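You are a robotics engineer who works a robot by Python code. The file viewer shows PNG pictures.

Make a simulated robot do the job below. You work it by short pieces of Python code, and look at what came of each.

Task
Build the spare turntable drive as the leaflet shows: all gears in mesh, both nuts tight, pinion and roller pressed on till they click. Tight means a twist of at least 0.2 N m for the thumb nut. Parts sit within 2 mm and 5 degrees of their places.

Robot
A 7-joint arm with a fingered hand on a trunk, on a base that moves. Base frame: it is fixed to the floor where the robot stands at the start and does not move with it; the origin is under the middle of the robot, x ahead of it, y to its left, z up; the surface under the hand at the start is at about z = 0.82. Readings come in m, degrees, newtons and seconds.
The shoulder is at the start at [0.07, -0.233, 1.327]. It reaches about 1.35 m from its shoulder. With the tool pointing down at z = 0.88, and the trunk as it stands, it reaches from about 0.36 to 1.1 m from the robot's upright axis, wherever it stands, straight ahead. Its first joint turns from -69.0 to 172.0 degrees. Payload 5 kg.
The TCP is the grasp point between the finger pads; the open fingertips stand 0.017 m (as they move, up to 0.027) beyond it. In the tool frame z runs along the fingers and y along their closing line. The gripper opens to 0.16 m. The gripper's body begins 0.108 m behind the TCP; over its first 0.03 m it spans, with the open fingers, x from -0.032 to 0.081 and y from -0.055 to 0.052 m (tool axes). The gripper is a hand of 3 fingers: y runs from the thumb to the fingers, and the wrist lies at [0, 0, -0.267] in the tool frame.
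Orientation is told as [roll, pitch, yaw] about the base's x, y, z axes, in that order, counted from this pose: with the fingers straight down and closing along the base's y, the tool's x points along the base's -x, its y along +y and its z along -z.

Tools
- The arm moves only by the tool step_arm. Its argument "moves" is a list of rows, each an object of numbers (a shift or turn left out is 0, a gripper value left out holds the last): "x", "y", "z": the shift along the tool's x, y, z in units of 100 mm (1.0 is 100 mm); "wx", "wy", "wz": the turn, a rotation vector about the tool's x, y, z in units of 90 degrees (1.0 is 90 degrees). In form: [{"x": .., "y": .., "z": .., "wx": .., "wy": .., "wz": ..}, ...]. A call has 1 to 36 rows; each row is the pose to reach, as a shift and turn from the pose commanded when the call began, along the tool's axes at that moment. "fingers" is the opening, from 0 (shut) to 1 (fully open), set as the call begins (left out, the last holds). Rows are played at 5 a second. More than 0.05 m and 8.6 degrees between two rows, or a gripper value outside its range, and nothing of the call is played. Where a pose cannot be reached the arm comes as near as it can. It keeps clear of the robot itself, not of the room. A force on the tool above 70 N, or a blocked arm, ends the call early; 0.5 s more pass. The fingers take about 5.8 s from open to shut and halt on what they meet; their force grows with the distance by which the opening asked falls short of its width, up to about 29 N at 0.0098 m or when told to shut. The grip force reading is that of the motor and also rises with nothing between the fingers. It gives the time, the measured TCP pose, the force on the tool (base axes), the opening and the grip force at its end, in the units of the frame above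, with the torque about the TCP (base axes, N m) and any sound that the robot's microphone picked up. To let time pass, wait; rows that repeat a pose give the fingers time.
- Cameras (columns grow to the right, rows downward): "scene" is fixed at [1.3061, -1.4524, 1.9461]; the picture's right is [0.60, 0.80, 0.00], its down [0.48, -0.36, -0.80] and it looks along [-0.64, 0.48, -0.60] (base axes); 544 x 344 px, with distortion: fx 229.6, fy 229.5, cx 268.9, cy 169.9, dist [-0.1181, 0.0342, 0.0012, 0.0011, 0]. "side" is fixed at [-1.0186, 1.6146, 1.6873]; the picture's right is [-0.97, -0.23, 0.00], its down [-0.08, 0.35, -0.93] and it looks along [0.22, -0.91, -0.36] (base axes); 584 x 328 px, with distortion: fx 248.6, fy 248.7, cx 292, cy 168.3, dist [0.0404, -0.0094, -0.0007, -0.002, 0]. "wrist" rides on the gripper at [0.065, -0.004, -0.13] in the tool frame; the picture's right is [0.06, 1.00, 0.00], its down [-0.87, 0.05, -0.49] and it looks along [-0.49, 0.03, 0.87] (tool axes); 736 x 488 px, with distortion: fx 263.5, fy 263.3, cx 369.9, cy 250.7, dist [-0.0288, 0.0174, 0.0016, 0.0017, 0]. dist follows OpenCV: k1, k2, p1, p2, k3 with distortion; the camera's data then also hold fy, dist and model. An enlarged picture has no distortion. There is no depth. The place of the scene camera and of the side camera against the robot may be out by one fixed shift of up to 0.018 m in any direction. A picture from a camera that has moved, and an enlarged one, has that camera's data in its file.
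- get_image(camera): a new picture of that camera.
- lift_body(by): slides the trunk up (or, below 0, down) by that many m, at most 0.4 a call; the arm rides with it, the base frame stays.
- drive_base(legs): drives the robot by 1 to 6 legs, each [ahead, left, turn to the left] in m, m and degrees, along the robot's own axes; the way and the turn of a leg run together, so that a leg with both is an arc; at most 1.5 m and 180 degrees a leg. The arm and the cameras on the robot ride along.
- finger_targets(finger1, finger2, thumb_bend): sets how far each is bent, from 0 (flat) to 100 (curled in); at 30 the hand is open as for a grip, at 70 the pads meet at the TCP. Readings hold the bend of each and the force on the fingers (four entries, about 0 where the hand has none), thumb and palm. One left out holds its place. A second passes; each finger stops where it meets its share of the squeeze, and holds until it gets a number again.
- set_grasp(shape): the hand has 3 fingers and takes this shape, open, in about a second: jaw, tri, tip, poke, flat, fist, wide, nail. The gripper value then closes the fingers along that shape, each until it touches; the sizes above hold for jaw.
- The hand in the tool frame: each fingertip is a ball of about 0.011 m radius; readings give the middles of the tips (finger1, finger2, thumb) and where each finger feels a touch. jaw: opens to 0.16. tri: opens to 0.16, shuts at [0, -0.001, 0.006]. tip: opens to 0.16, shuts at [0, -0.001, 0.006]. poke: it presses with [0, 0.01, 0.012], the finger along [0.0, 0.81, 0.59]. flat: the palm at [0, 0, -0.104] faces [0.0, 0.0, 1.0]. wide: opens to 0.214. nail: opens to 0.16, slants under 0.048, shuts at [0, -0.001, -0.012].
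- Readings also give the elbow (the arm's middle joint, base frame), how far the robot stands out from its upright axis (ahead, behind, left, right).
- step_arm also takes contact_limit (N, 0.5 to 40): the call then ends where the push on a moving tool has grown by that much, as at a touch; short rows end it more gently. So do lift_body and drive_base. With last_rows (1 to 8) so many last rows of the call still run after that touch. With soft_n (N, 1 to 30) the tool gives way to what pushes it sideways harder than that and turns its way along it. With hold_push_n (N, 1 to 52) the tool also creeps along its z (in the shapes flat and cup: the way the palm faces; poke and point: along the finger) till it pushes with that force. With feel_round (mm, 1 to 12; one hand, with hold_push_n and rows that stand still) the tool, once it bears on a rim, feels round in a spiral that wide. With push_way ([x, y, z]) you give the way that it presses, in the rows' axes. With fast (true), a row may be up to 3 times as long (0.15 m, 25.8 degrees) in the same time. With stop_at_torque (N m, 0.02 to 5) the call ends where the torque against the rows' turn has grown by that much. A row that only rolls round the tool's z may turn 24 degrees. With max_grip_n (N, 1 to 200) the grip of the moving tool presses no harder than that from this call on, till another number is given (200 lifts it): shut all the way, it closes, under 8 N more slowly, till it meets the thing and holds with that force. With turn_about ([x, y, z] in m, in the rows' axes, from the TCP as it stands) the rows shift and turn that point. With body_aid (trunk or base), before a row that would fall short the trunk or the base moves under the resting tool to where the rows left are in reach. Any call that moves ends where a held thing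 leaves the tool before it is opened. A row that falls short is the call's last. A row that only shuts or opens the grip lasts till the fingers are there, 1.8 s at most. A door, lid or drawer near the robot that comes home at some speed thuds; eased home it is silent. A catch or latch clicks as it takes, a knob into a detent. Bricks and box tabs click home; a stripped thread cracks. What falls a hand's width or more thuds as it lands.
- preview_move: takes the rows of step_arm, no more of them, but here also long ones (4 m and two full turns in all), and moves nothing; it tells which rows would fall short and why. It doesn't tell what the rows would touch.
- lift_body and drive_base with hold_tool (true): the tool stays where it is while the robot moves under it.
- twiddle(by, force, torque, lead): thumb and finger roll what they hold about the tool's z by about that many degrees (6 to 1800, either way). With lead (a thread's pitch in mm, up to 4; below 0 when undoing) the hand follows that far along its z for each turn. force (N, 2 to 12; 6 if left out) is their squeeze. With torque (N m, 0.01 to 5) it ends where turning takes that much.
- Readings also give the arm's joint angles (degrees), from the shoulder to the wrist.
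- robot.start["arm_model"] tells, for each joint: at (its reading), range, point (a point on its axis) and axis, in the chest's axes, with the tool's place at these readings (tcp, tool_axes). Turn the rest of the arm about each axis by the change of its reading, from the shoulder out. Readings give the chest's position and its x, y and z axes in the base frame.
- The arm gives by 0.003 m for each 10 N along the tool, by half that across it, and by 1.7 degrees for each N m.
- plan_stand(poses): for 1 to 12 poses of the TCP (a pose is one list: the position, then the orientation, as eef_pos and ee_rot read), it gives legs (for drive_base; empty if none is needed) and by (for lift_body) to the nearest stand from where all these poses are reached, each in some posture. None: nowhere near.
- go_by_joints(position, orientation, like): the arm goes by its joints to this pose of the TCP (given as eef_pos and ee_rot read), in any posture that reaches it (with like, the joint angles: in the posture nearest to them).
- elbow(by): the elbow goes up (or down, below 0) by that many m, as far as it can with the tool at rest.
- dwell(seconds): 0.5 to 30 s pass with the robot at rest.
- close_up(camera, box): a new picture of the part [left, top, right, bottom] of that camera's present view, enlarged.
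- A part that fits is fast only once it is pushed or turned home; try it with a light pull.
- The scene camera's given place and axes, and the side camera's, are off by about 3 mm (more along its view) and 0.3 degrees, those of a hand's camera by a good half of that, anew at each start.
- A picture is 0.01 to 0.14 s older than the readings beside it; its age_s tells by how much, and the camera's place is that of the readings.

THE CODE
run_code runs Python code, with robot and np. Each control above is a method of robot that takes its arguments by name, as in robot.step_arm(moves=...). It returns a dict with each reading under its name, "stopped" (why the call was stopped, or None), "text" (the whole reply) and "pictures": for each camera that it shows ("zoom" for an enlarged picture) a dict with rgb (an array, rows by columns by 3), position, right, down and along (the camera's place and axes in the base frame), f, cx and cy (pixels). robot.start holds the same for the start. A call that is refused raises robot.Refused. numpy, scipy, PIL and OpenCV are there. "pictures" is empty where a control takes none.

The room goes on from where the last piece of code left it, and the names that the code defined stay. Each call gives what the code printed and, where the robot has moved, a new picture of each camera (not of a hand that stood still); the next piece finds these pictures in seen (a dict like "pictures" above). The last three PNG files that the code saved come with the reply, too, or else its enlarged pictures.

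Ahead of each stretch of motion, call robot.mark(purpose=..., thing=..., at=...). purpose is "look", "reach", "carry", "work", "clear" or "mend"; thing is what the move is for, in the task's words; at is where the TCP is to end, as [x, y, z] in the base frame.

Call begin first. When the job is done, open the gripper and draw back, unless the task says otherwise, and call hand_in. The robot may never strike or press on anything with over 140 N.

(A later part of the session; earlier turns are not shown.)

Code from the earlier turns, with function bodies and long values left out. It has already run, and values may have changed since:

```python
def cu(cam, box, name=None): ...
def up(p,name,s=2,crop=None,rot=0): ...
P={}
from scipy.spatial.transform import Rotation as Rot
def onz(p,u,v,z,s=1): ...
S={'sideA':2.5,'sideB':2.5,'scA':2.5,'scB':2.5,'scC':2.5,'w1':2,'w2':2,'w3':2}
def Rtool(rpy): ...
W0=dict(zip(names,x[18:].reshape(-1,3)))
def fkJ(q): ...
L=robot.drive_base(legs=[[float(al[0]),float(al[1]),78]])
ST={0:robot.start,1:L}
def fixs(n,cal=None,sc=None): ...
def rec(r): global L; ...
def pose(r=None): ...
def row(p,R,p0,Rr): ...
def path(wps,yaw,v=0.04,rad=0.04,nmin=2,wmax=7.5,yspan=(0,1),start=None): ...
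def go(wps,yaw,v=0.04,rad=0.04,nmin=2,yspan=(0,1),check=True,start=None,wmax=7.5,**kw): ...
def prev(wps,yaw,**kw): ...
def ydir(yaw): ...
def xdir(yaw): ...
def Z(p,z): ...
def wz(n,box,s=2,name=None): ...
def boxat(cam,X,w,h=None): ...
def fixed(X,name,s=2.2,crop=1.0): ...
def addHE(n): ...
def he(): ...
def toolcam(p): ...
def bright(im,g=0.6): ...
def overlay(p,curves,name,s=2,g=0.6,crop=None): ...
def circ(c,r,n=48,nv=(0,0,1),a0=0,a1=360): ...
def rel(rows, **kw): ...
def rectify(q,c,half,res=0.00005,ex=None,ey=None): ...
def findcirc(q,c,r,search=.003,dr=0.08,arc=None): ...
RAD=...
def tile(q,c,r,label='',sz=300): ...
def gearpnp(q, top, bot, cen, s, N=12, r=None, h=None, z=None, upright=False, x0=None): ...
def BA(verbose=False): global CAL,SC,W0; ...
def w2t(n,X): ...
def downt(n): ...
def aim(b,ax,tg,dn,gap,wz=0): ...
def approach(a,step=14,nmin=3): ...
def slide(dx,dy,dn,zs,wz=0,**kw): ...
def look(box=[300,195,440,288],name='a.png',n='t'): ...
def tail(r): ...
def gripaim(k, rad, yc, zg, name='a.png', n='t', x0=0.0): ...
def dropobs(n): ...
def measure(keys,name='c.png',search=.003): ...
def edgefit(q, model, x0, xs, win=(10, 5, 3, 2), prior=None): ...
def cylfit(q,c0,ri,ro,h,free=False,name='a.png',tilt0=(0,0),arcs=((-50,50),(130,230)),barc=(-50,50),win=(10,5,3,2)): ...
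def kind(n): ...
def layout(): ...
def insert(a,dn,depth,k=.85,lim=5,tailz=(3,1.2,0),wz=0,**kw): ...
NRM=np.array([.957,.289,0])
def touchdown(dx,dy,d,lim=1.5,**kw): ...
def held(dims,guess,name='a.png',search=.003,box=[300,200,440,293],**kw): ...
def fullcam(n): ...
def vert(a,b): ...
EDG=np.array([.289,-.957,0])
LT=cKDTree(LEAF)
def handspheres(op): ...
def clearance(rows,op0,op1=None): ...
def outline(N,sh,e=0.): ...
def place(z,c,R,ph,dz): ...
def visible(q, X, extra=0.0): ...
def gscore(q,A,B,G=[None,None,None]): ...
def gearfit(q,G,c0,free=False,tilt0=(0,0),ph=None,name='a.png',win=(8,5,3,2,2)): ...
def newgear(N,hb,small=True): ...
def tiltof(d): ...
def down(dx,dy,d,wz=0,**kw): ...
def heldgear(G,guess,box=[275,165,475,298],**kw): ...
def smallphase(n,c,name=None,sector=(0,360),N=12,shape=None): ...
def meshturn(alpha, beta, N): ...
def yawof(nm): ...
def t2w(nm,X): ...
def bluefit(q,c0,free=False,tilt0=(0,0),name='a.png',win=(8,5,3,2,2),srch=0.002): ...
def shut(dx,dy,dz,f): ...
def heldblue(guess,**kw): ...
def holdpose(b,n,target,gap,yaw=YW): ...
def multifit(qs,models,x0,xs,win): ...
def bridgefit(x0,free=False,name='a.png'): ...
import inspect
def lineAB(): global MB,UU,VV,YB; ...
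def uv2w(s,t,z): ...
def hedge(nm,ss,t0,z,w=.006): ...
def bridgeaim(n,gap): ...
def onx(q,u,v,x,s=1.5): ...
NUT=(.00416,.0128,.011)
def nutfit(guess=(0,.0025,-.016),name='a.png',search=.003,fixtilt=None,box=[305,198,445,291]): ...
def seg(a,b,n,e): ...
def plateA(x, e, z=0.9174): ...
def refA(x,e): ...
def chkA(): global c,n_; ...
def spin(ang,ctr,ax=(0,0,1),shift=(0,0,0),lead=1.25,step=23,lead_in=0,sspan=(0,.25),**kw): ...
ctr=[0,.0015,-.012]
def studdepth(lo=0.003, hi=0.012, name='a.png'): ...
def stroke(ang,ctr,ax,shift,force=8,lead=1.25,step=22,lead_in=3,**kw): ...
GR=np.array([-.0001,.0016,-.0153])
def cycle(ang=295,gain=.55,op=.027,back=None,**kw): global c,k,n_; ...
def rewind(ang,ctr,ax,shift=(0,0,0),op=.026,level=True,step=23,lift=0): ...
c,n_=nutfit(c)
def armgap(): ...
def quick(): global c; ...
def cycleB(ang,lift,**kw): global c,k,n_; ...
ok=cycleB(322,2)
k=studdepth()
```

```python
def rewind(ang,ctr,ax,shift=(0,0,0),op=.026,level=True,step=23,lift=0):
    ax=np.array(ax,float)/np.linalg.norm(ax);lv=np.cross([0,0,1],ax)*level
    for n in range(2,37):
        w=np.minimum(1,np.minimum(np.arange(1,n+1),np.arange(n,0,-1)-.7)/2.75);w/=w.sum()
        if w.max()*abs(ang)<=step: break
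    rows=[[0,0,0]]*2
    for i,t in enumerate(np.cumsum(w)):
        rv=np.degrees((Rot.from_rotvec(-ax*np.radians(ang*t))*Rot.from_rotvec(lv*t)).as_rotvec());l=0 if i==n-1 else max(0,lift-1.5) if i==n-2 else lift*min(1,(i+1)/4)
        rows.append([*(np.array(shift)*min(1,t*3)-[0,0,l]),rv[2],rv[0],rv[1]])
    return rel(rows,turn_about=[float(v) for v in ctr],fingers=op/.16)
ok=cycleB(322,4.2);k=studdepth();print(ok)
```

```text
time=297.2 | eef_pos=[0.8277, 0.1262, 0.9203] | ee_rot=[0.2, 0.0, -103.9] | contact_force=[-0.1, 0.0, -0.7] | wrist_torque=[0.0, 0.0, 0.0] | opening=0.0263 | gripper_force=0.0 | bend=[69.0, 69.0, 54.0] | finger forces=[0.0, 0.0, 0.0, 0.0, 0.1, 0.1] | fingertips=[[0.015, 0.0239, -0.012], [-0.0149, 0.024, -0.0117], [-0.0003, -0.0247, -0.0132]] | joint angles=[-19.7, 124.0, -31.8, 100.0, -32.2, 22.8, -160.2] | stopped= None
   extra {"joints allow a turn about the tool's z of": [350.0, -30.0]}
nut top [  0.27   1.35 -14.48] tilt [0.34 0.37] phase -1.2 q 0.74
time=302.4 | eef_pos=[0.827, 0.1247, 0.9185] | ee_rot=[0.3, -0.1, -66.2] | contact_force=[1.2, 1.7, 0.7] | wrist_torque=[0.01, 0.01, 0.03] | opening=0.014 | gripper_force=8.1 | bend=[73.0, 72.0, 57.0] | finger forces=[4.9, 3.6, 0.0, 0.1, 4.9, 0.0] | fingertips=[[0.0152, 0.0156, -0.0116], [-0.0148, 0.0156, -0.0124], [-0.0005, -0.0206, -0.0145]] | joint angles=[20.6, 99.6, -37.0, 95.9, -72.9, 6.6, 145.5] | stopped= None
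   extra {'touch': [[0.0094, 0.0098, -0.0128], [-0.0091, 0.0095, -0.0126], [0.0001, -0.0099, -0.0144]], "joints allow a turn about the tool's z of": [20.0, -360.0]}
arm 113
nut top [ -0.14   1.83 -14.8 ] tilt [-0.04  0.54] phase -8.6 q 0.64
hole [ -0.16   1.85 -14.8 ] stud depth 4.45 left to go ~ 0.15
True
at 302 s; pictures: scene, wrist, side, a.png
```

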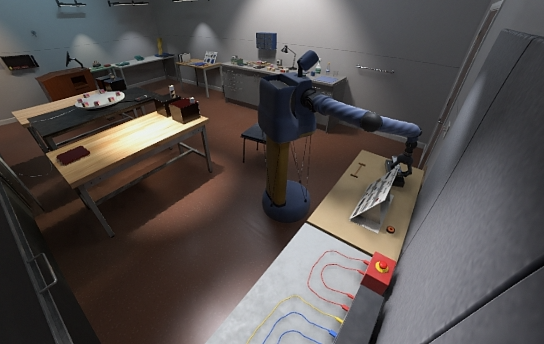

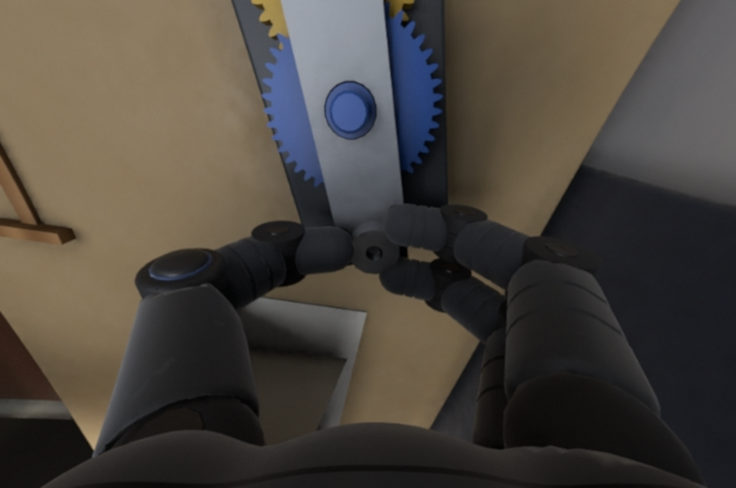

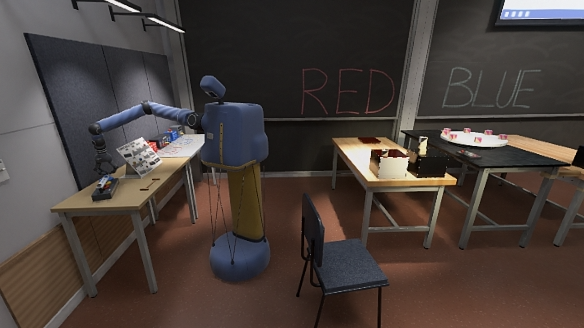

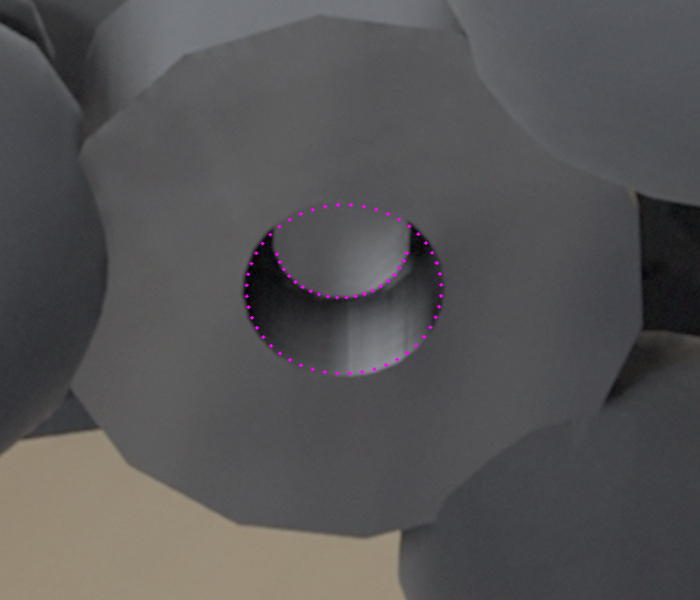

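```python
ok=cycleB(325,5,force=11,step=16,stop_at_torque=.15);c,n_=nutfit(c);k=studdepth(lo=.001,name=None);print(ok)
```

```text
time=307.5 | eef_pos=[0.8278, 0.1273, 0.9186] | ee_rot=[0.2, -0.4, -100.9] | contact_force=[-0.3, 0.3, -0.5] | wrist_torque=[-0.04, -0.02, 0.0] | opening=0.0254 | gripper_force=0.1 | bend=[69.0, 68.0, 53.0] | finger forces=[0.0, 0.1, 0.0, 0.1, 0.0, 0.1] | fingertips=[[0.0146, 0.0249, -0.0117], [-0.0151, 0.0235, -0.0124], [-0.0006, -0.0253, -0.0144]] | joint angles=[-19.8, 123.8, -31.5, 99.8, -32.5, 22.9, -163.3] | stopped= None
   extra {"joints allow a turn about the tool's z of": [350.0, -30.0]}
nut top [ -0.25   1.68 -14.67] tilt [0.18 0.65] phase 8.4 q 0.71
time=313.9 | eef_pos=[0.8272, 0.1254, 0.9197] | ee_rot=[0.5, 0.0, -42.0] | contact_force=[-2.0, -0.6, 0.4] | wrist_torque=[0.0, -0.08, 0.08] | opening=0.0112 | gripper_force=11.2 | bend=[73.0, 72.0, 57.0] | finger forces=[7.8, 7.3, 0.0, 0.0, 11.2, 0.0] | fingertips=[[0.0145, 0.0141, -0.0122], [-0.0155, 0.0161, -0.0106], [0.0007, -0.02, -0.0139]] | joint angles=[19.2, 100.2, -36.3, 96.1, -71.8, 7.0, 121.6] | stopped= stopped in row 24: the torque grew by the amount asked; the commanded pose is now the measured one
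   extra {'touch': [[0.009, 0.0086, -0.0116], [-0.0097, 0.0098, -0.0108], [0.001, -0.0104, -0.0143]], "joints allow a turn about the tool's z of": [50.0, -330.0], 'stopped in row 24': 'the torque grew by the amount asked; the commanded pose is now the measured one'}
arm 115
nut top [ -1.     1.76 -13.93] tilt [0.35 0.58] phase -1.3 q 0.62
nut top [ -1.02   1.76 -13.9 ] tilt [0.45 0.58] phase -1.3 q 0.64
hole [ -1.04   1.71 -13.9 ] stud depth 3.6 left to go ~ -0.7
False
at 314 s; pictures: scene, wrist, side, a.png
```

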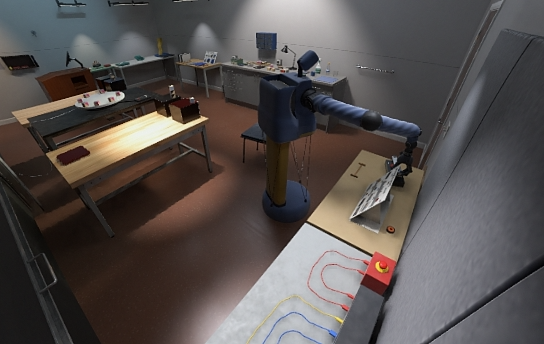

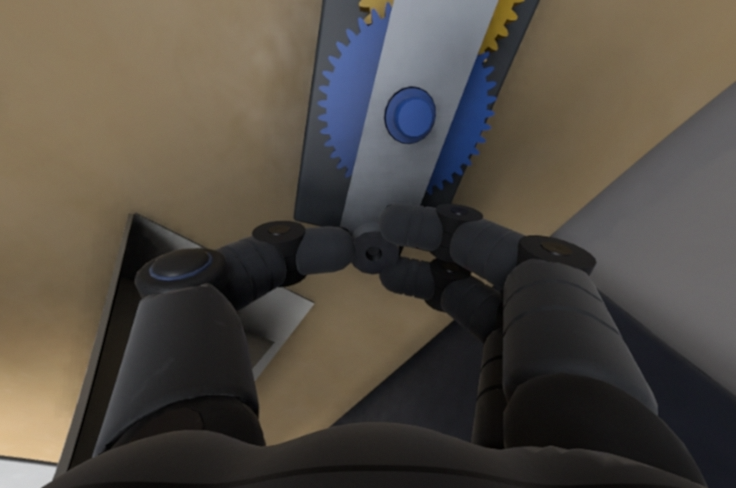

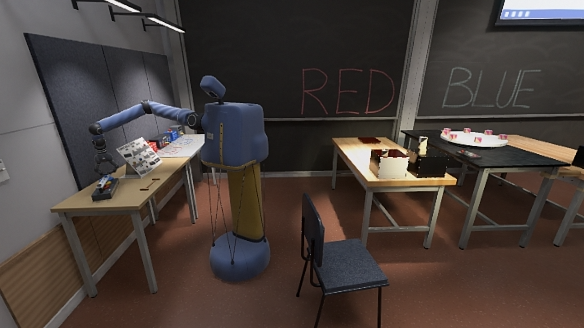

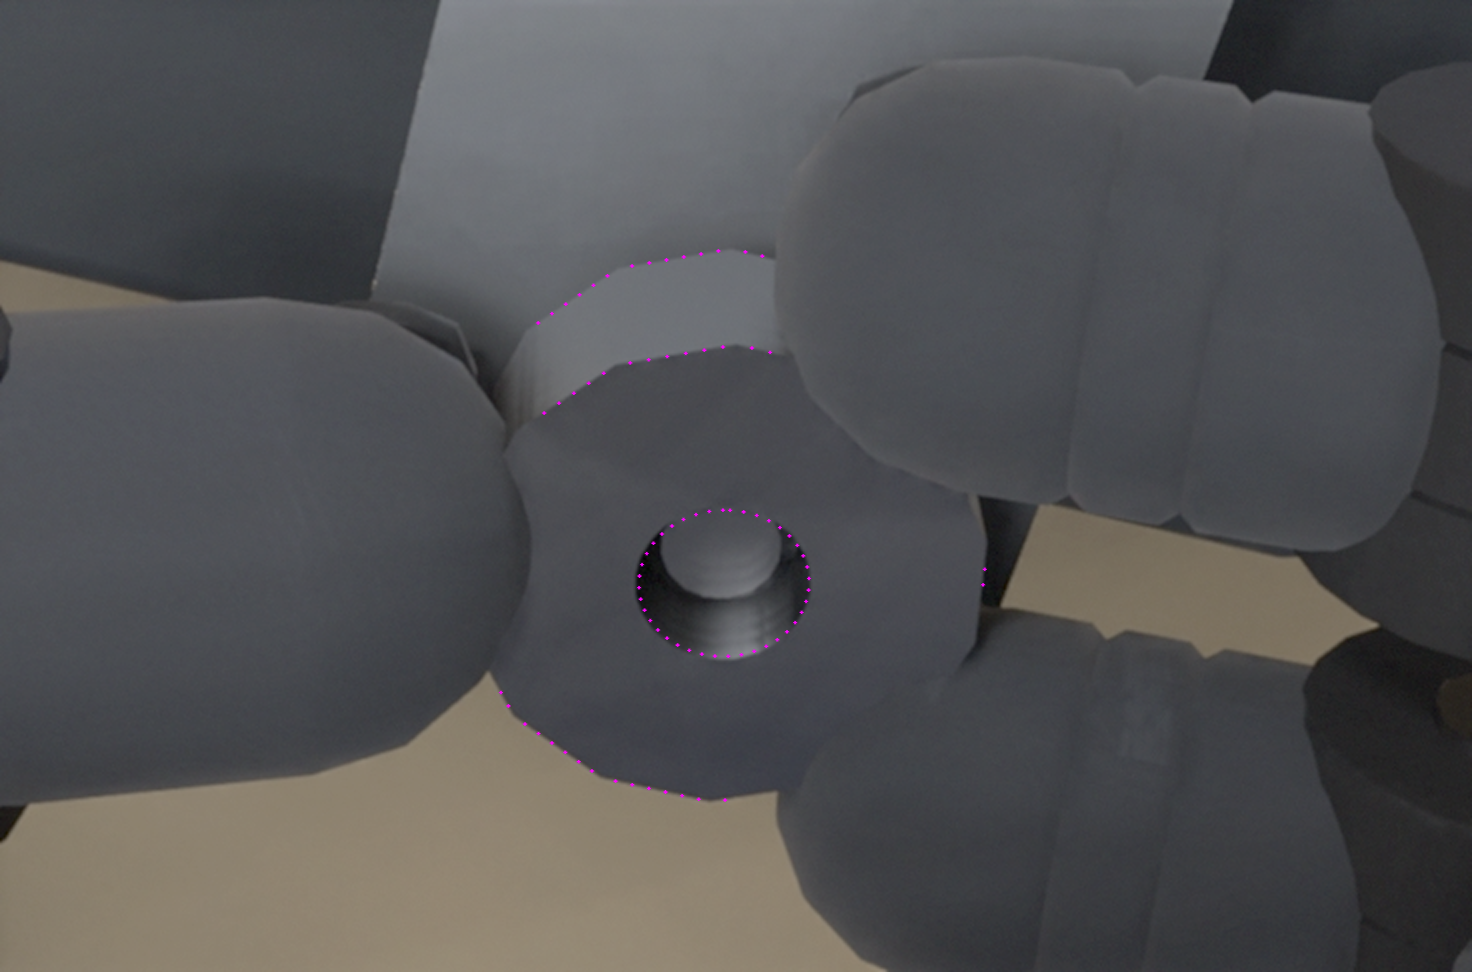

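```python
r=stroke(40,[-.0012,.0017,-.012],downt('s'),(.3,0,.4),force=25,step=3,lead=0,lead_in=2,stop_at_torque=.3)
c,n_=nutfit(c);print(r.get('heard'))
```

```text
time=318.0 | eef_pos=[0.8266, 0.1267, 0.9191] | ee_rot=[0.7, 0.1, -61.5] | contact_force=[-0.7, -2.9, 0.2] | wrist_torque=[0.06, -0.01, 0.32] | opening=0.0105 | gripper_force=25.2 | bend=[74.0, 72.0, 57.0] | finger forces=[16.0, 14.0, 0.1, 0.0, 24.0, 0.1] | fingertips=[[0.0154, 0.0129, -0.0117], [-0.0148, 0.017, -0.0118], [-0.001, -0.0186, -0.0139]] | joint angles=[20.6, 99.9, -37.3, 96.3, -72.2, 6.6, 141.1] | stopped= stopped in row 11: the torque grew by the amount asked; the commanded pose is now the measured one
   extra {'touch': [[0.0088, 0.0086, -0.0119], [-0.011, 0.0101, -0.0123], [0.0009, -0.01, -0.0146]], "joints allow a turn about the tool's z of": [30.0, -350.0], 'stopped in row 11': 'the torque grew by the amount asked; the commanded pose is now the measured one'}
nut top [ -1.08   2.21 -14.58] tilt [-1.27  1.11] phase -7.4 q 0.65
None
at 318 s; pictures: scene, wrist, side, a.png
```

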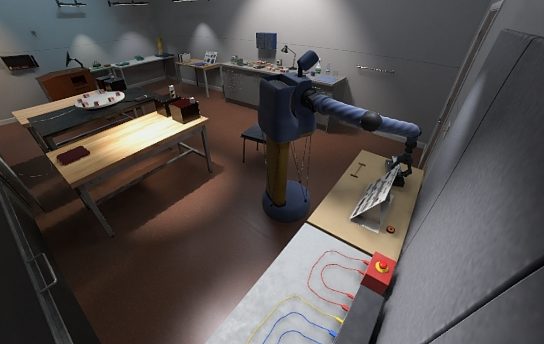

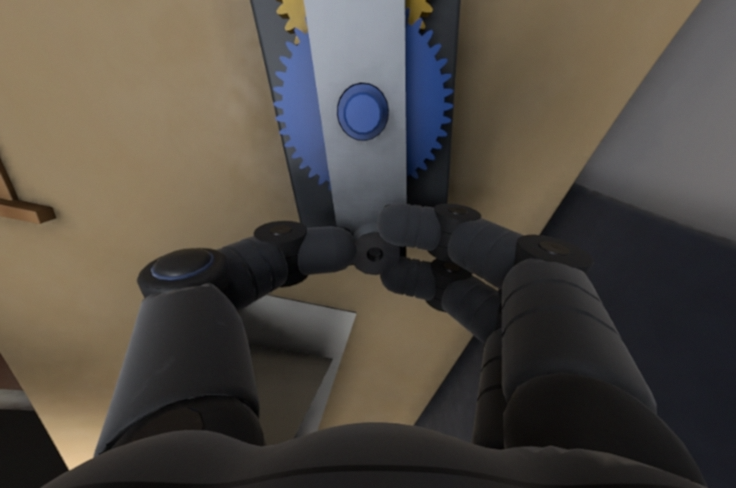

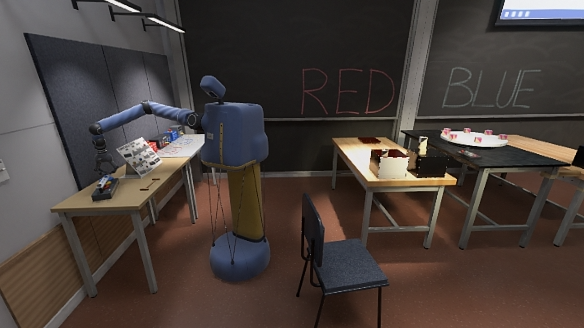

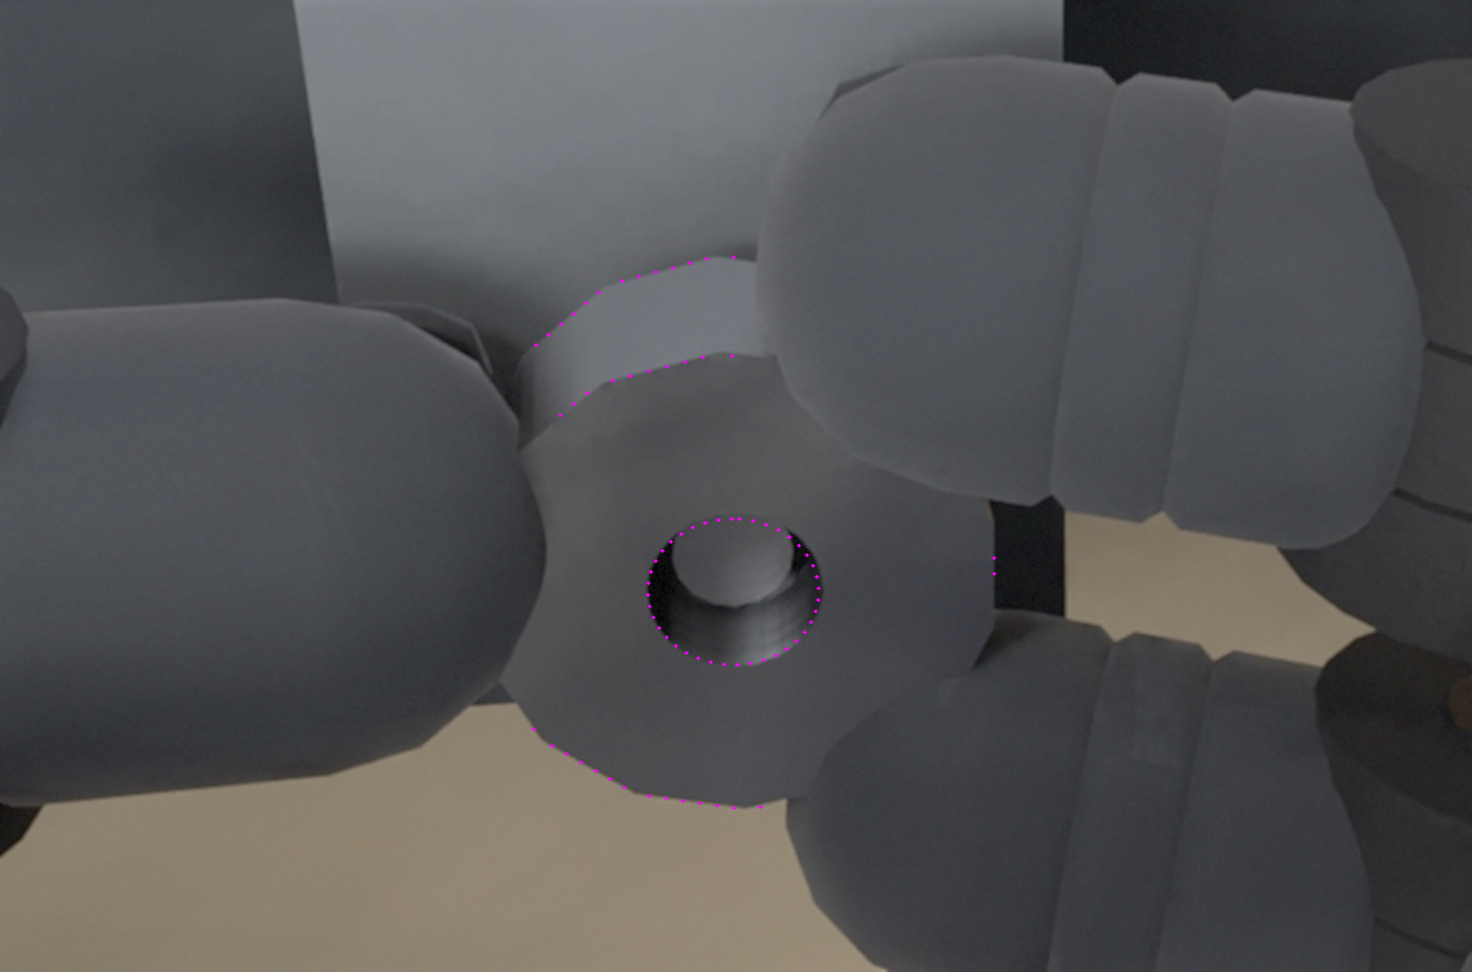

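```python
for k_,s in ST.items():
    if s is not None and (s['opening']>.04 or abs(s['contact_force'][2])>2.5): print(k_,s['time'],s['shape'],s['opening'],s['fingertips'][0],s['fingertips'][2],s['contact_force'],s['gripper_force'],s.get('heard'))
for k_,s in ST.items():
    if s is not None and s['eef_pos'][0]>.9: print(k_,s['eef_pos'],s['ee_rot'],s['joint angles'],s['elbow'])
p=cu('scene',boxat('scene',W0['roller'],70));P['scR']=p;S['scR']=2;up(p,'a.png',2.5)
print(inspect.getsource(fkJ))
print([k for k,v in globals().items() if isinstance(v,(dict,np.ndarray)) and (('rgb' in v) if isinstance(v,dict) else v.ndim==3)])
```

```text
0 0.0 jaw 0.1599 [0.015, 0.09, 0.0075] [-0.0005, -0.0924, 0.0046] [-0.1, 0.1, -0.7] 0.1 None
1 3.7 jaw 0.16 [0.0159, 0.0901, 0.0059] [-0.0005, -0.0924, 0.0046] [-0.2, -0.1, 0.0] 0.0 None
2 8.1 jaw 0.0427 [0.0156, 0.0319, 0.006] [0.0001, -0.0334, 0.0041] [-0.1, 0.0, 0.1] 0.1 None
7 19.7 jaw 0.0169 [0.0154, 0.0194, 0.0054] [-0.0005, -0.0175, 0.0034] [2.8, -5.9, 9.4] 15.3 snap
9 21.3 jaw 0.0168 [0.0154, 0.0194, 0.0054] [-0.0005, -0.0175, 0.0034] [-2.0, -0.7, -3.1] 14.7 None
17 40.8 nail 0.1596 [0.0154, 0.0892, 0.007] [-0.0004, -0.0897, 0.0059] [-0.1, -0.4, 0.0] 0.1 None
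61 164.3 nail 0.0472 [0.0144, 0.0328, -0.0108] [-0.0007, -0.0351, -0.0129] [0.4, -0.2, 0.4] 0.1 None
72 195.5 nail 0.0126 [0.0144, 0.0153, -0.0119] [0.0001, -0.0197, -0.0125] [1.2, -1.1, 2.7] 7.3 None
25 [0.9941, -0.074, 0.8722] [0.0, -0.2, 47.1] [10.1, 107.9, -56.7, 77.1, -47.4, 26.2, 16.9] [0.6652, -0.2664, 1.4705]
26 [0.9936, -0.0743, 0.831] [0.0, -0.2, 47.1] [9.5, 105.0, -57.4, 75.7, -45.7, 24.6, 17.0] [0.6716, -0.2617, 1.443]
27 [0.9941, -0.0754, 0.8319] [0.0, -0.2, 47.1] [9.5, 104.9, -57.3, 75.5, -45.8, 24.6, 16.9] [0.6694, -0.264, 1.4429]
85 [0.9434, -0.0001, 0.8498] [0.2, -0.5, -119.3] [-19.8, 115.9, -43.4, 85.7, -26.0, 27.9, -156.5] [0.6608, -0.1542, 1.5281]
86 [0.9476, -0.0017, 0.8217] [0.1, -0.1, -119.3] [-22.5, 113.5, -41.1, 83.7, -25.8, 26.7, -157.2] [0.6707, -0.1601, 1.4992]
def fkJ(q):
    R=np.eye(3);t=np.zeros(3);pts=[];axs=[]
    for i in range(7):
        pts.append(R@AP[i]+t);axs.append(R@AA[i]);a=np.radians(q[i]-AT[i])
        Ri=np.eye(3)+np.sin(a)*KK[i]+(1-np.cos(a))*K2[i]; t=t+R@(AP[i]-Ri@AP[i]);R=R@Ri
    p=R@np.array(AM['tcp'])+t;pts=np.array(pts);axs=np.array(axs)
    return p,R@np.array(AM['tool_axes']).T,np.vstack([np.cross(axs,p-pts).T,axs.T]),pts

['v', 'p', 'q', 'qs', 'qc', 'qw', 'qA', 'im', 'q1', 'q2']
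at 318 s; pictures: a.png
```

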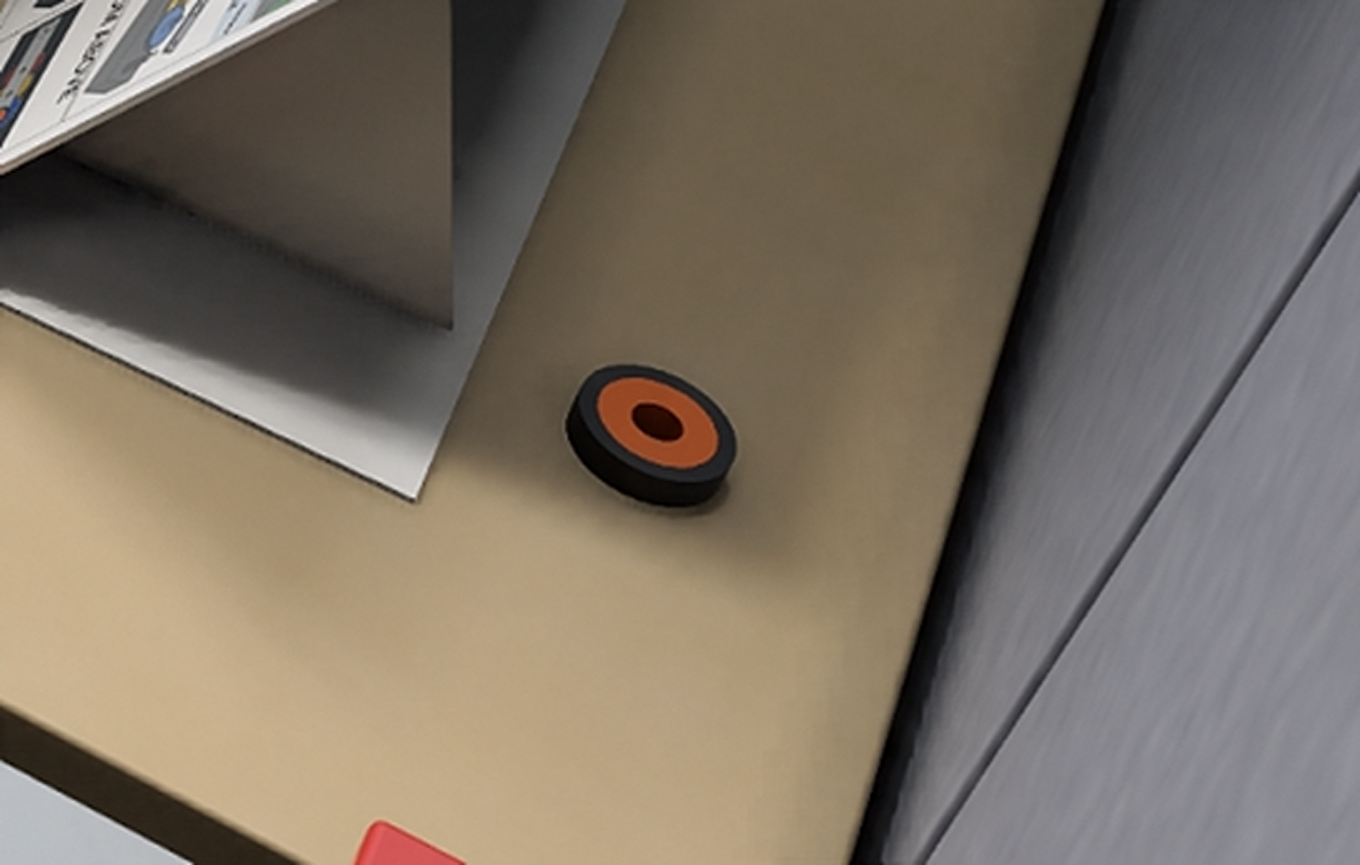

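```python
q=fixs('scR');az=np.degrees(np.arctan2(*(q['position']-W0['roller'])[1::-1]))
def rm(x,e):
    c=np.array([x[0],x[1],.8203+x[2]]);e=e*50
    return np.vstack([circ(c,x[3],30,a0=az+100+e,a1=az+260+e),circ(c,x[3],20,a0=az-60+e,a1=az+60+e),circ(c,x[4],40,a0=e,a1=360+e),circ(c,x[5],24,a0=e,a1=360+e),circ(Z(c,.8203),x[3],24,a0=az-70+e,a1=az+50+e)])
x,ql=edgefit(q,lambda x:(rm(x,0),rm(x,.02)),[*onz(q,657,422,.836,2.5)[:2],.016,.025,.019,.008],[.001]*6,(3,2,1.5));print(x*1000,ql)
overlay(q,[rm(x,0)],'a.png',s=5,crop=(900,600,1700,1150))
W0['roller']=np.array([x[0],x[1],.8203+x[2]]);print(W0['roller']@NRM,W0['roller']@EDG)
print('foot',onz(q,417,497,.823,2.5)@NRM,'support',onz(q,452,329,.823,2.5)@NRM,onz(q,452,329,.823,2.5)@EDG,'table edge',onz(q,985,420,.8203,2.5)@NRM)
cp=np.array(L['chest position']);cR=np.array(L['chest axes']).T
def ik(p,R,q0,j5=None):
    q=np.array(q0,float)
    for it in range(25):
        pp,RR,J,pts=fkJ(q);e=np.r_[cR.T@(p-cp)-pp,Rot.from_matrix(cR.T@R@RR.T).as_rotvec()]
        if j5 is not None: J=np.vstack([J,np.eye(7)[4]]);e=np.r_[e,np.radians(j5-q[4])]
        d=np.degrees(np.linalg.pinv(J)@e);q=q+d*min(1,15/np.abs(d).max())
    pts=pts@cR.T+cp;return q,pts,np.linalg.norm(e)
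for j5 in (-20,-35,-45,-55,-65,-75):
    qq,pts,e=ik(Z(W0['roller'],.822),Rtool([0,0,47]),[9.5,105,-57,75,-45,24,17],j5)
    print(j5,qq.round(),round(e,4),pts[3].round(3),pts[4].round(3),pts[5].round(3),[round(1000*LT.query(np.linspace(pts[i],pts[i+1],20))[0].min()) for i in (3,4,5)],'wall',((1.008-pts[4:]@NRM)*1000).round())
```

```text
[1046.174  -320.2593   13.7579   24.9421   19.0743    7.9875] 1.0
0.9086335688932204 0.6088324589225353
foot 0.8510448002187702 support 0.8409978273452926 0.597399088183649 table edge 1.0018301395753821
-20 [ 15. 106. -90.  63. -20.  41.  17.] 0.0 [ 0.667 -0.294  1.437] [ 0.991 -0.293  1.16 ] [ 1.046 -0.32   1.089] [95, 88, 101] wall [144.  99.  99.]
-35 [ 33. 105. -96.  61. -35.  38.   5.] 0.0 [ 0.661 -0.328  1.416] [ 1.001 -0.285  1.163] [ 1.046 -0.32   1.089] [105, 94, 101] wall [132.  99.  99.]
-45 [  47.  105. -101.   59.  -45.   34.   -3.] 0.0 [ 0.656 -0.349  1.395] [ 1.01  -0.282  1.167] [ 1.046 -0.32   1.089] [112, 98, 101] wall [123.  99.  99.]
-55 [  63.  105. -107.   56.  -55.   29.  -11.] 0.0 [ 0.651 -0.368  1.367] [ 1.02  -0.284  1.171] [ 1.046 -0.32   1.089] [118, 100, 101] wall [114.  99.  99.]
-65 [  80.  106. -113.   53.  -65.   21.  -19.] 0.0 [ 0.645 -0.385  1.331] [ 1.031 -0.291  1.177] [ 1.046 -0.32   1.089] [122, 101, 101] wall [106.  99.  99.]
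-75 [ 100.  108. -116.   49.  -75.    9.  -27.] 0.0 [ 0.638 -0.396  1.285] [ 1.041 -0.307  1.182] [ 1.046 -0.32   1.089] [120, 101, 101] wall [100.  99.  99.]
at 318 s; pictures: a.png
```

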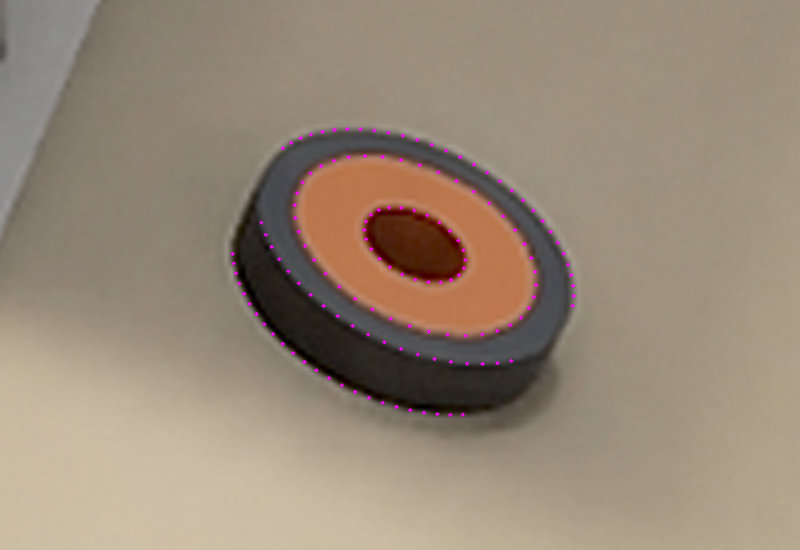

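```python
p0,Rr=pose()
robot.mark(purpose='clear',thing='thumb nut',at=[float(p0[0]),float(p0[1]),.945])
r=rel([[0,0,0],[-.3,0,0],[-.6,0,0],[-.7,0,-3],[-.7,0,-13],[-.7,0,-27]],fingers=.04/.16)
p0,Rr=pose()
def ne(n_,e_,z): return Z(NRM*n_+EDG*e_,z)
for YN in (-15,-22):
    Rn=Rtool([0,0,YN]);tg=Z(W0['roller']-Rn@[0,.001,0],.820)
    wps=[ne(.908,.15,.955),ne(.912,.52,.925),Z(tg,.90),Z(tg,.862)]
    rows=path(wps,YN,v=.04,rad=.06,wmax=8.2,yspan=(.0,.25));print(len(rows));clearance(rows,.04,.06)
print(robot.preview_move(moves=rows)['text'])
S_=LT[(abs(LT@EDG-.596)<.006)];print([(z,round(float((S_[abs(S_[:,2]-z)<.006]@NRM).max()),3)) for z in (.85,.9,.95,1.0,1.05)])
p=cu('scene',boxat('scene',W0['roller']+[-.1,.05,.1],110));P['scR']=p;overlay(fixs('scR'),[S_[::3]],'a.png',s=2.5)
```

```text
time=321.7 | eef_pos=[0.8259, 0.1243, 0.946] | ee_rot=[0.6, 0.0, -62.0] | contact_force=[0.4, -0.2, -0.3] | wrist_torque=[-0.01, -0.02, 0.02] | opening=0.0394 | gripper_force=0.0 | bend=[64.0, 64.0, 50.0] | finger forces=[0.1, 0.0, 0.0, 0.0, 0.0, 0.1] | fingertips=[[0.0143, 0.0314, -0.0117], [-0.0147, 0.031, -0.0111], [0.0, -0.0322, -0.0139]] | joint angles=[18.9, 101.9, -34.7, 97.1, -72.9, 8.4, 142.0] | stopped= None
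   extra {"joints allow a turn about the tool's z of": [30.0, -350.0]}
26
leaf [87, 85, 80, 68, 68, 61, 55, 46, 30, 22, 22, 23, 24, 25, 25, 26, 27, 28, 30, 32, 34, 36, 41, 46, 42, 40] 
wall [88, 75, 57, 39, 35, 32, 36, 37, 37, 36, 36, 36, 36, 35, 35, 35, 35, 34, 34, 35, 35, 36, 37, 37, 37, 37] 
pins [23, 21, 27, 47, 68, 84, 90, 103, 119, 136, 155, 174, 195, 216, 238, 259, 281, 303, 325, 347, 369, 390, 410, 421, 423, 424] 
arm 60 q end [ 28. 108. -92.  63. -35.  39.  67.]
23
leaf [87, 85, 79, 66, 65, 55, 50, 38, 27, 27, 27, 28, 29, 30, 31, 33, 34, 36, 39, 43, 51, 48, 46] 
wall [87, 72, 51, 32, 29, 29, 31, 31, 31, 30, 30, 30, 29, 29, 29, 29, 29, 29, 30, 31, 31, 32, 32] 
pins [23, 21, 30, 55, 81, 93, 105, 124, 144, 166, 189, 212, 237, 262, 287, 312, 337, 362, 387, 410, 425, 428, 428] 
arm 59 q end [ 29. 108. -92.  63. -36.  39.  74.]
every row is in reach
fingertips at the last pose, as now bent (base frame): [[1.045, -0.286, 0.874], [1.073, -0.297, 0.874], [1.035, -0.35, 0.876]]
Traceback (most recent call last):
  File "code122", line 11, in <module>
    S_=LT[(abs(LT@EDG-.596)<.006)];print([(z,round(float((S_[abs(S_[:,2]-z)<.006]@NRM).max()),3)) for z in (.85,.9,.95,1.0,1.05)])
               ~~^~~~
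ValueError: matmul: Input operand 0 does not have enough dimensions (has 0, gufunc core with signature (n?,k),(k,m?)->(n?,m?) requires 1)
at 322 s; pictures: scene, wrist, side
```

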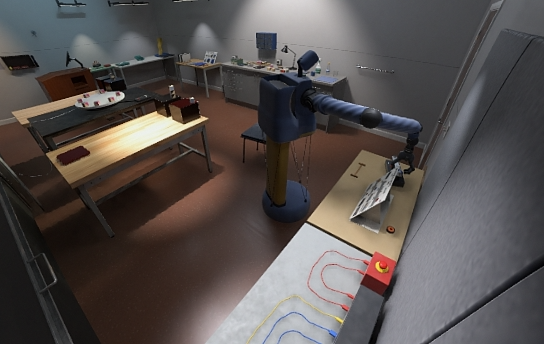

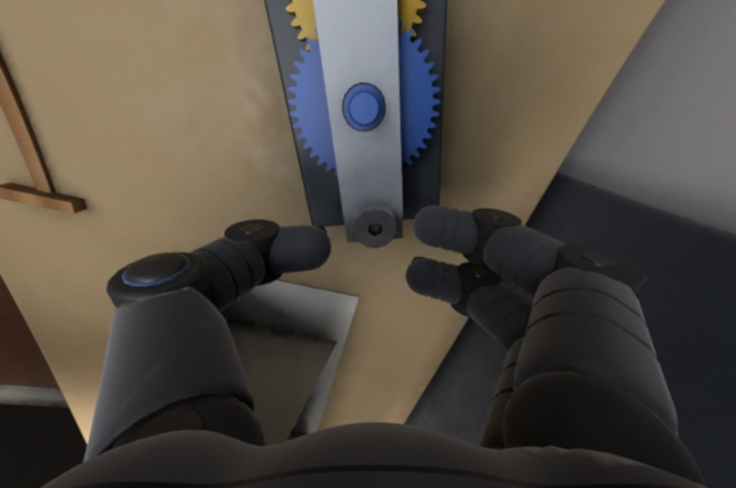

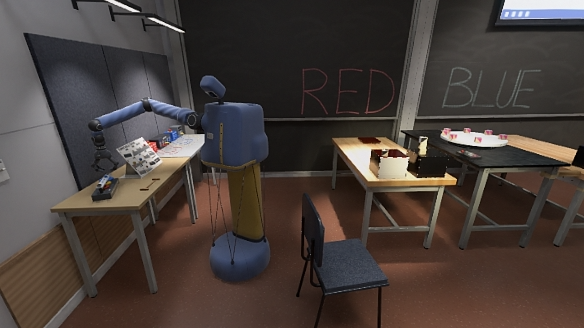

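```python
D_=LT.data;S_=D_[(abs(D_@EDG-.596)<.006)];print([(z,round(float((S_[abs(S_[:,2]-z)<.006]@NRM).max()),3)) for z in (.85,.9,.95,1.0,1.05)])
p=cu('scene',boxat('scene',W0['roller']+[-.1,.05,.1],130));P['scR']=p;overlay(fixs('scR'),[S_[::3],np.array([W0[k] for k in ('leafTL','leafTR','leafBR','leafBL')])],'a.png',s=2.5)
YN=-18;Rn=Rtool([0,0,YN]);tg=Z(W0['roller']-Rn@[0,.001,0],.820)
wps=[ne(.903,.15,.952),ne(.908,.27,.895),ne(.908,.575,.89),Z(tg,.862)]
rows=path(wps,YN,v=.04,rad=.06,wmax=8.2,yspan=(.0,.3));print(len(rows));clearance(rows,.04,.059)
```

```text
[(0.85, 0.833), (0.9, 0.818), (0.95, 0.803), (1.0, 0.789), (1.05, 0.788)]
21
leaf [86, 84, 77, 65, 61, 56, 55, 40, 37, 44, 44, 44, 45, 45, 45, 45, 35, 38, 47, 46, 42] 
wall [87, 71, 49, 31, 24, 28, 32, 31, 31, 31, 31, 31, 31, 31, 31, 31, 31, 31, 31, 30, 30] 
pins [22, 20, 31, 57, 86, 92, 104, 121, 141, 164, 188, 213, 240, 266, 294, 322, 350, 377, 400, 414, 420] 
arm 60 q end [ 23. 108. -90.  64. -31.  40.  74.]
at 322 s; pictures: a.png
```

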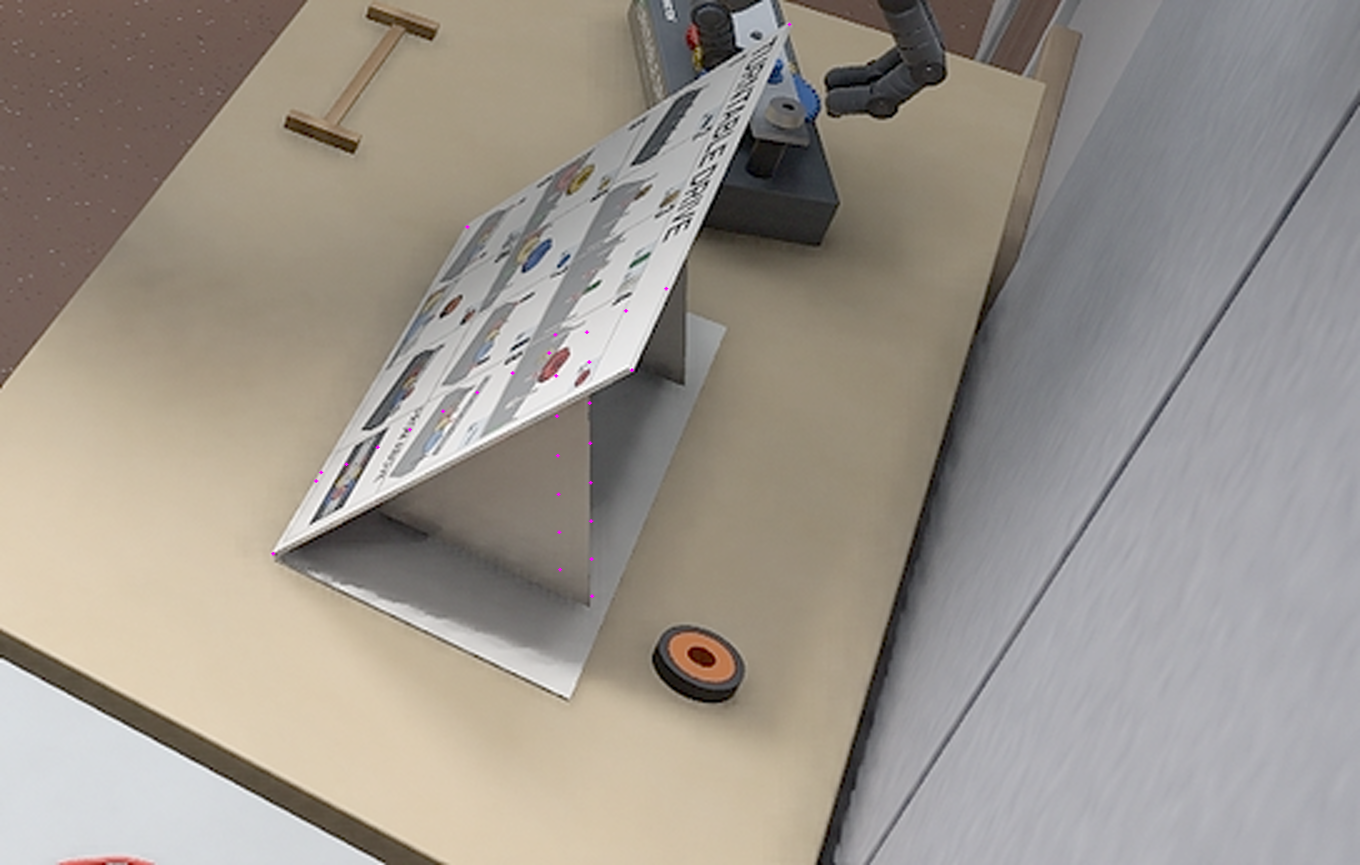

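```python
robot.mark(purpose='reach',thing='roller',at=[float(v) for v in tg])
wps=[ne(.897,.15,.952),ne(.905,.27,.895),ne(.905,.575,.89),Z(tg,.862)]
r=go(wps,YN,v=.04,rad=.06,wmax=8.2,yspan=(.0,.28),fingers=.058/.16)
RAD['roller']=.008
sh=gripaim('roller',.008,.001,-.0145)
```

```text
time=327.1 | eef_pos=[1.049, -0.3203, 0.8597] | ee_rot=[0.2, 0.0, -17.9] | contact_force=[0.1, -0.1, -0.2] | wrist_torque=[0.03, 0.02, 0.02] | opening=0.0575 | gripper_force=0.1 | bend=[58.0, 58.0, 42.0] | finger forces=[0.0, 0.0, 0.0, 0.0, 0.0, 0.0] | fingertips=[[0.0151, 0.0391, -0.0034], [-0.0145, 0.0386, -0.0029], [0.0003, -0.041, -0.0061]] | joint angles=[22.5, 109.2, -90.0, 64.9, -29.6, 39.8, 74.7] | stopped= None
   extra {"joints allow a turn about the tool's z of": [130.0, -310.0]}
roller in tool [ 2.4976 -1.1446 26.8287] r 8.150327821204158 down [ 0.0001 -0.0048  1.    ] shift [ 2.4976 -2.1446 41.3287]
at 327 s; pictures: scene, wrist, side, a.png
```

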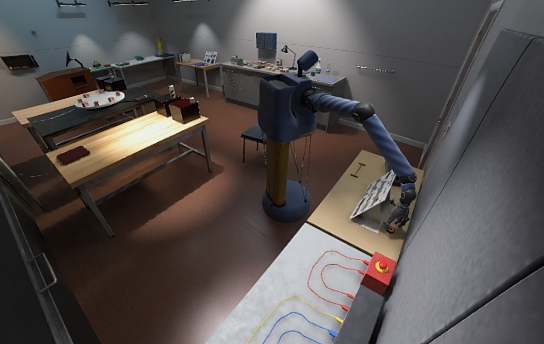

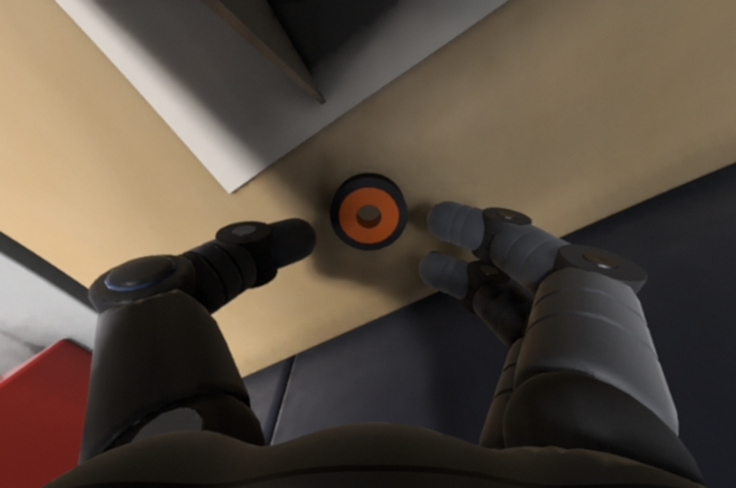

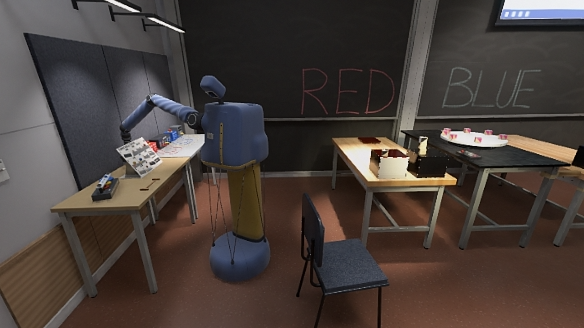

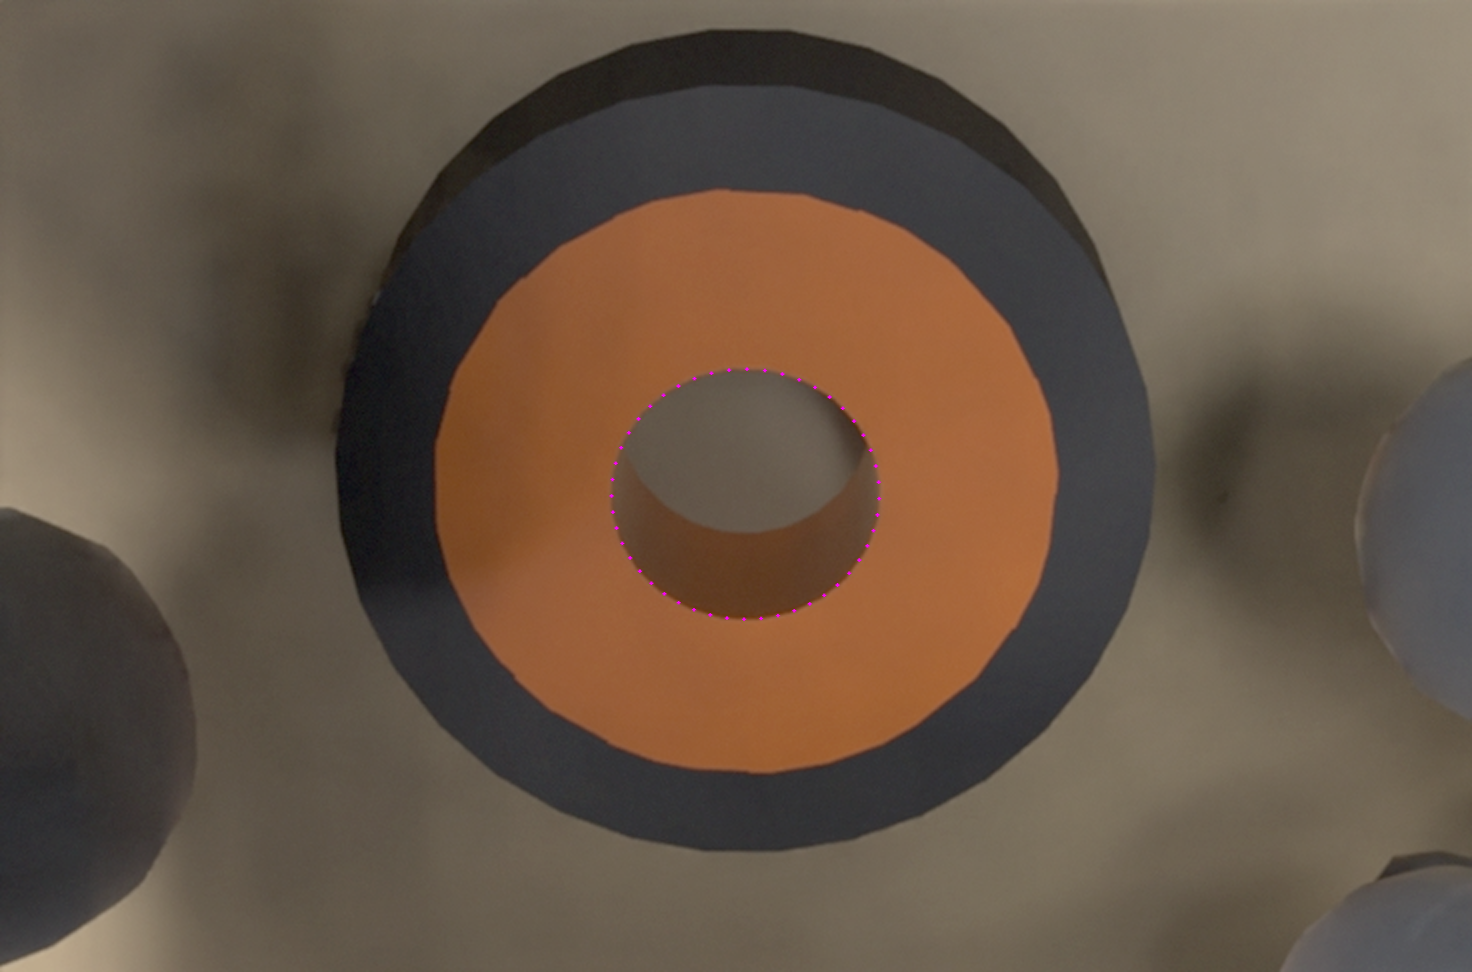

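```python
q=toolcam(P['t']);dn=downt('t')
def rollfit(q,c0,free=False,tilt0=(0,0),name='a.png',win=(10,6,3,2,2)):
    def full(x,e):
        ri,rm_,ro,h=ROL;c=x[:3].copy();t=x[3:5]
        if free: ri,rm_,h=x[3:6];t=tilt0
        n=Rot.from_rotvec([*t,0]).as_matrix()[:,2];e=e*50
        return [circ(c,ri,40,n,e,360+e),circ(c,rm_,60,n,e,360+e),circ(c,ro,80,n,e,360+e),circ(c+n*h,ro,30,n,-45+e,45+e),circ(c+n*h,ri,20,n,130+e,230+e)]
    x0=np.r_[c0,ROL[0],ROL[1],ROL[3]] if free else np.r_[c0,tilt0];F=full(x0,0);m=np.concatenate([np.ones(100,bool),visible(q,F[2]),visible(q,F[3]),np.ones(20,bool)])
    model=lambda x:(np.vstack(full(x,0))[m],np.vstack(full(x,.02))[m]);x,ql=edgefit(q,model,x0,[.001]*6 if free else [.001]*3+[.05]*2,win)
    if name: overlay(q,[model(x)[0]],name)
    if free: ROL[0],ROL[1],ROL[3]=x[3:6];print(x*1000,ql);return x[:3],None
    print('roller top',(x[:3]*1000).round(2),'tilt',np.degrees(x[3:5]).round(2),'q',round(ql,2));return x[:3],Rot.from_rotvec([*x[3:5],0]).as_matrix()[:,2]
ROL=[.00815,.019,.0249,.0138]
c,_=rollfit(q,np.array([.0025,-.00114,.0268]),True,tiltof(dn))
```

```text
[ 2.3913 -1.135  27.1084  8.1607 18.9924 13.7122] 0.9173913043478261
at 327 s; pictures: a.png
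```

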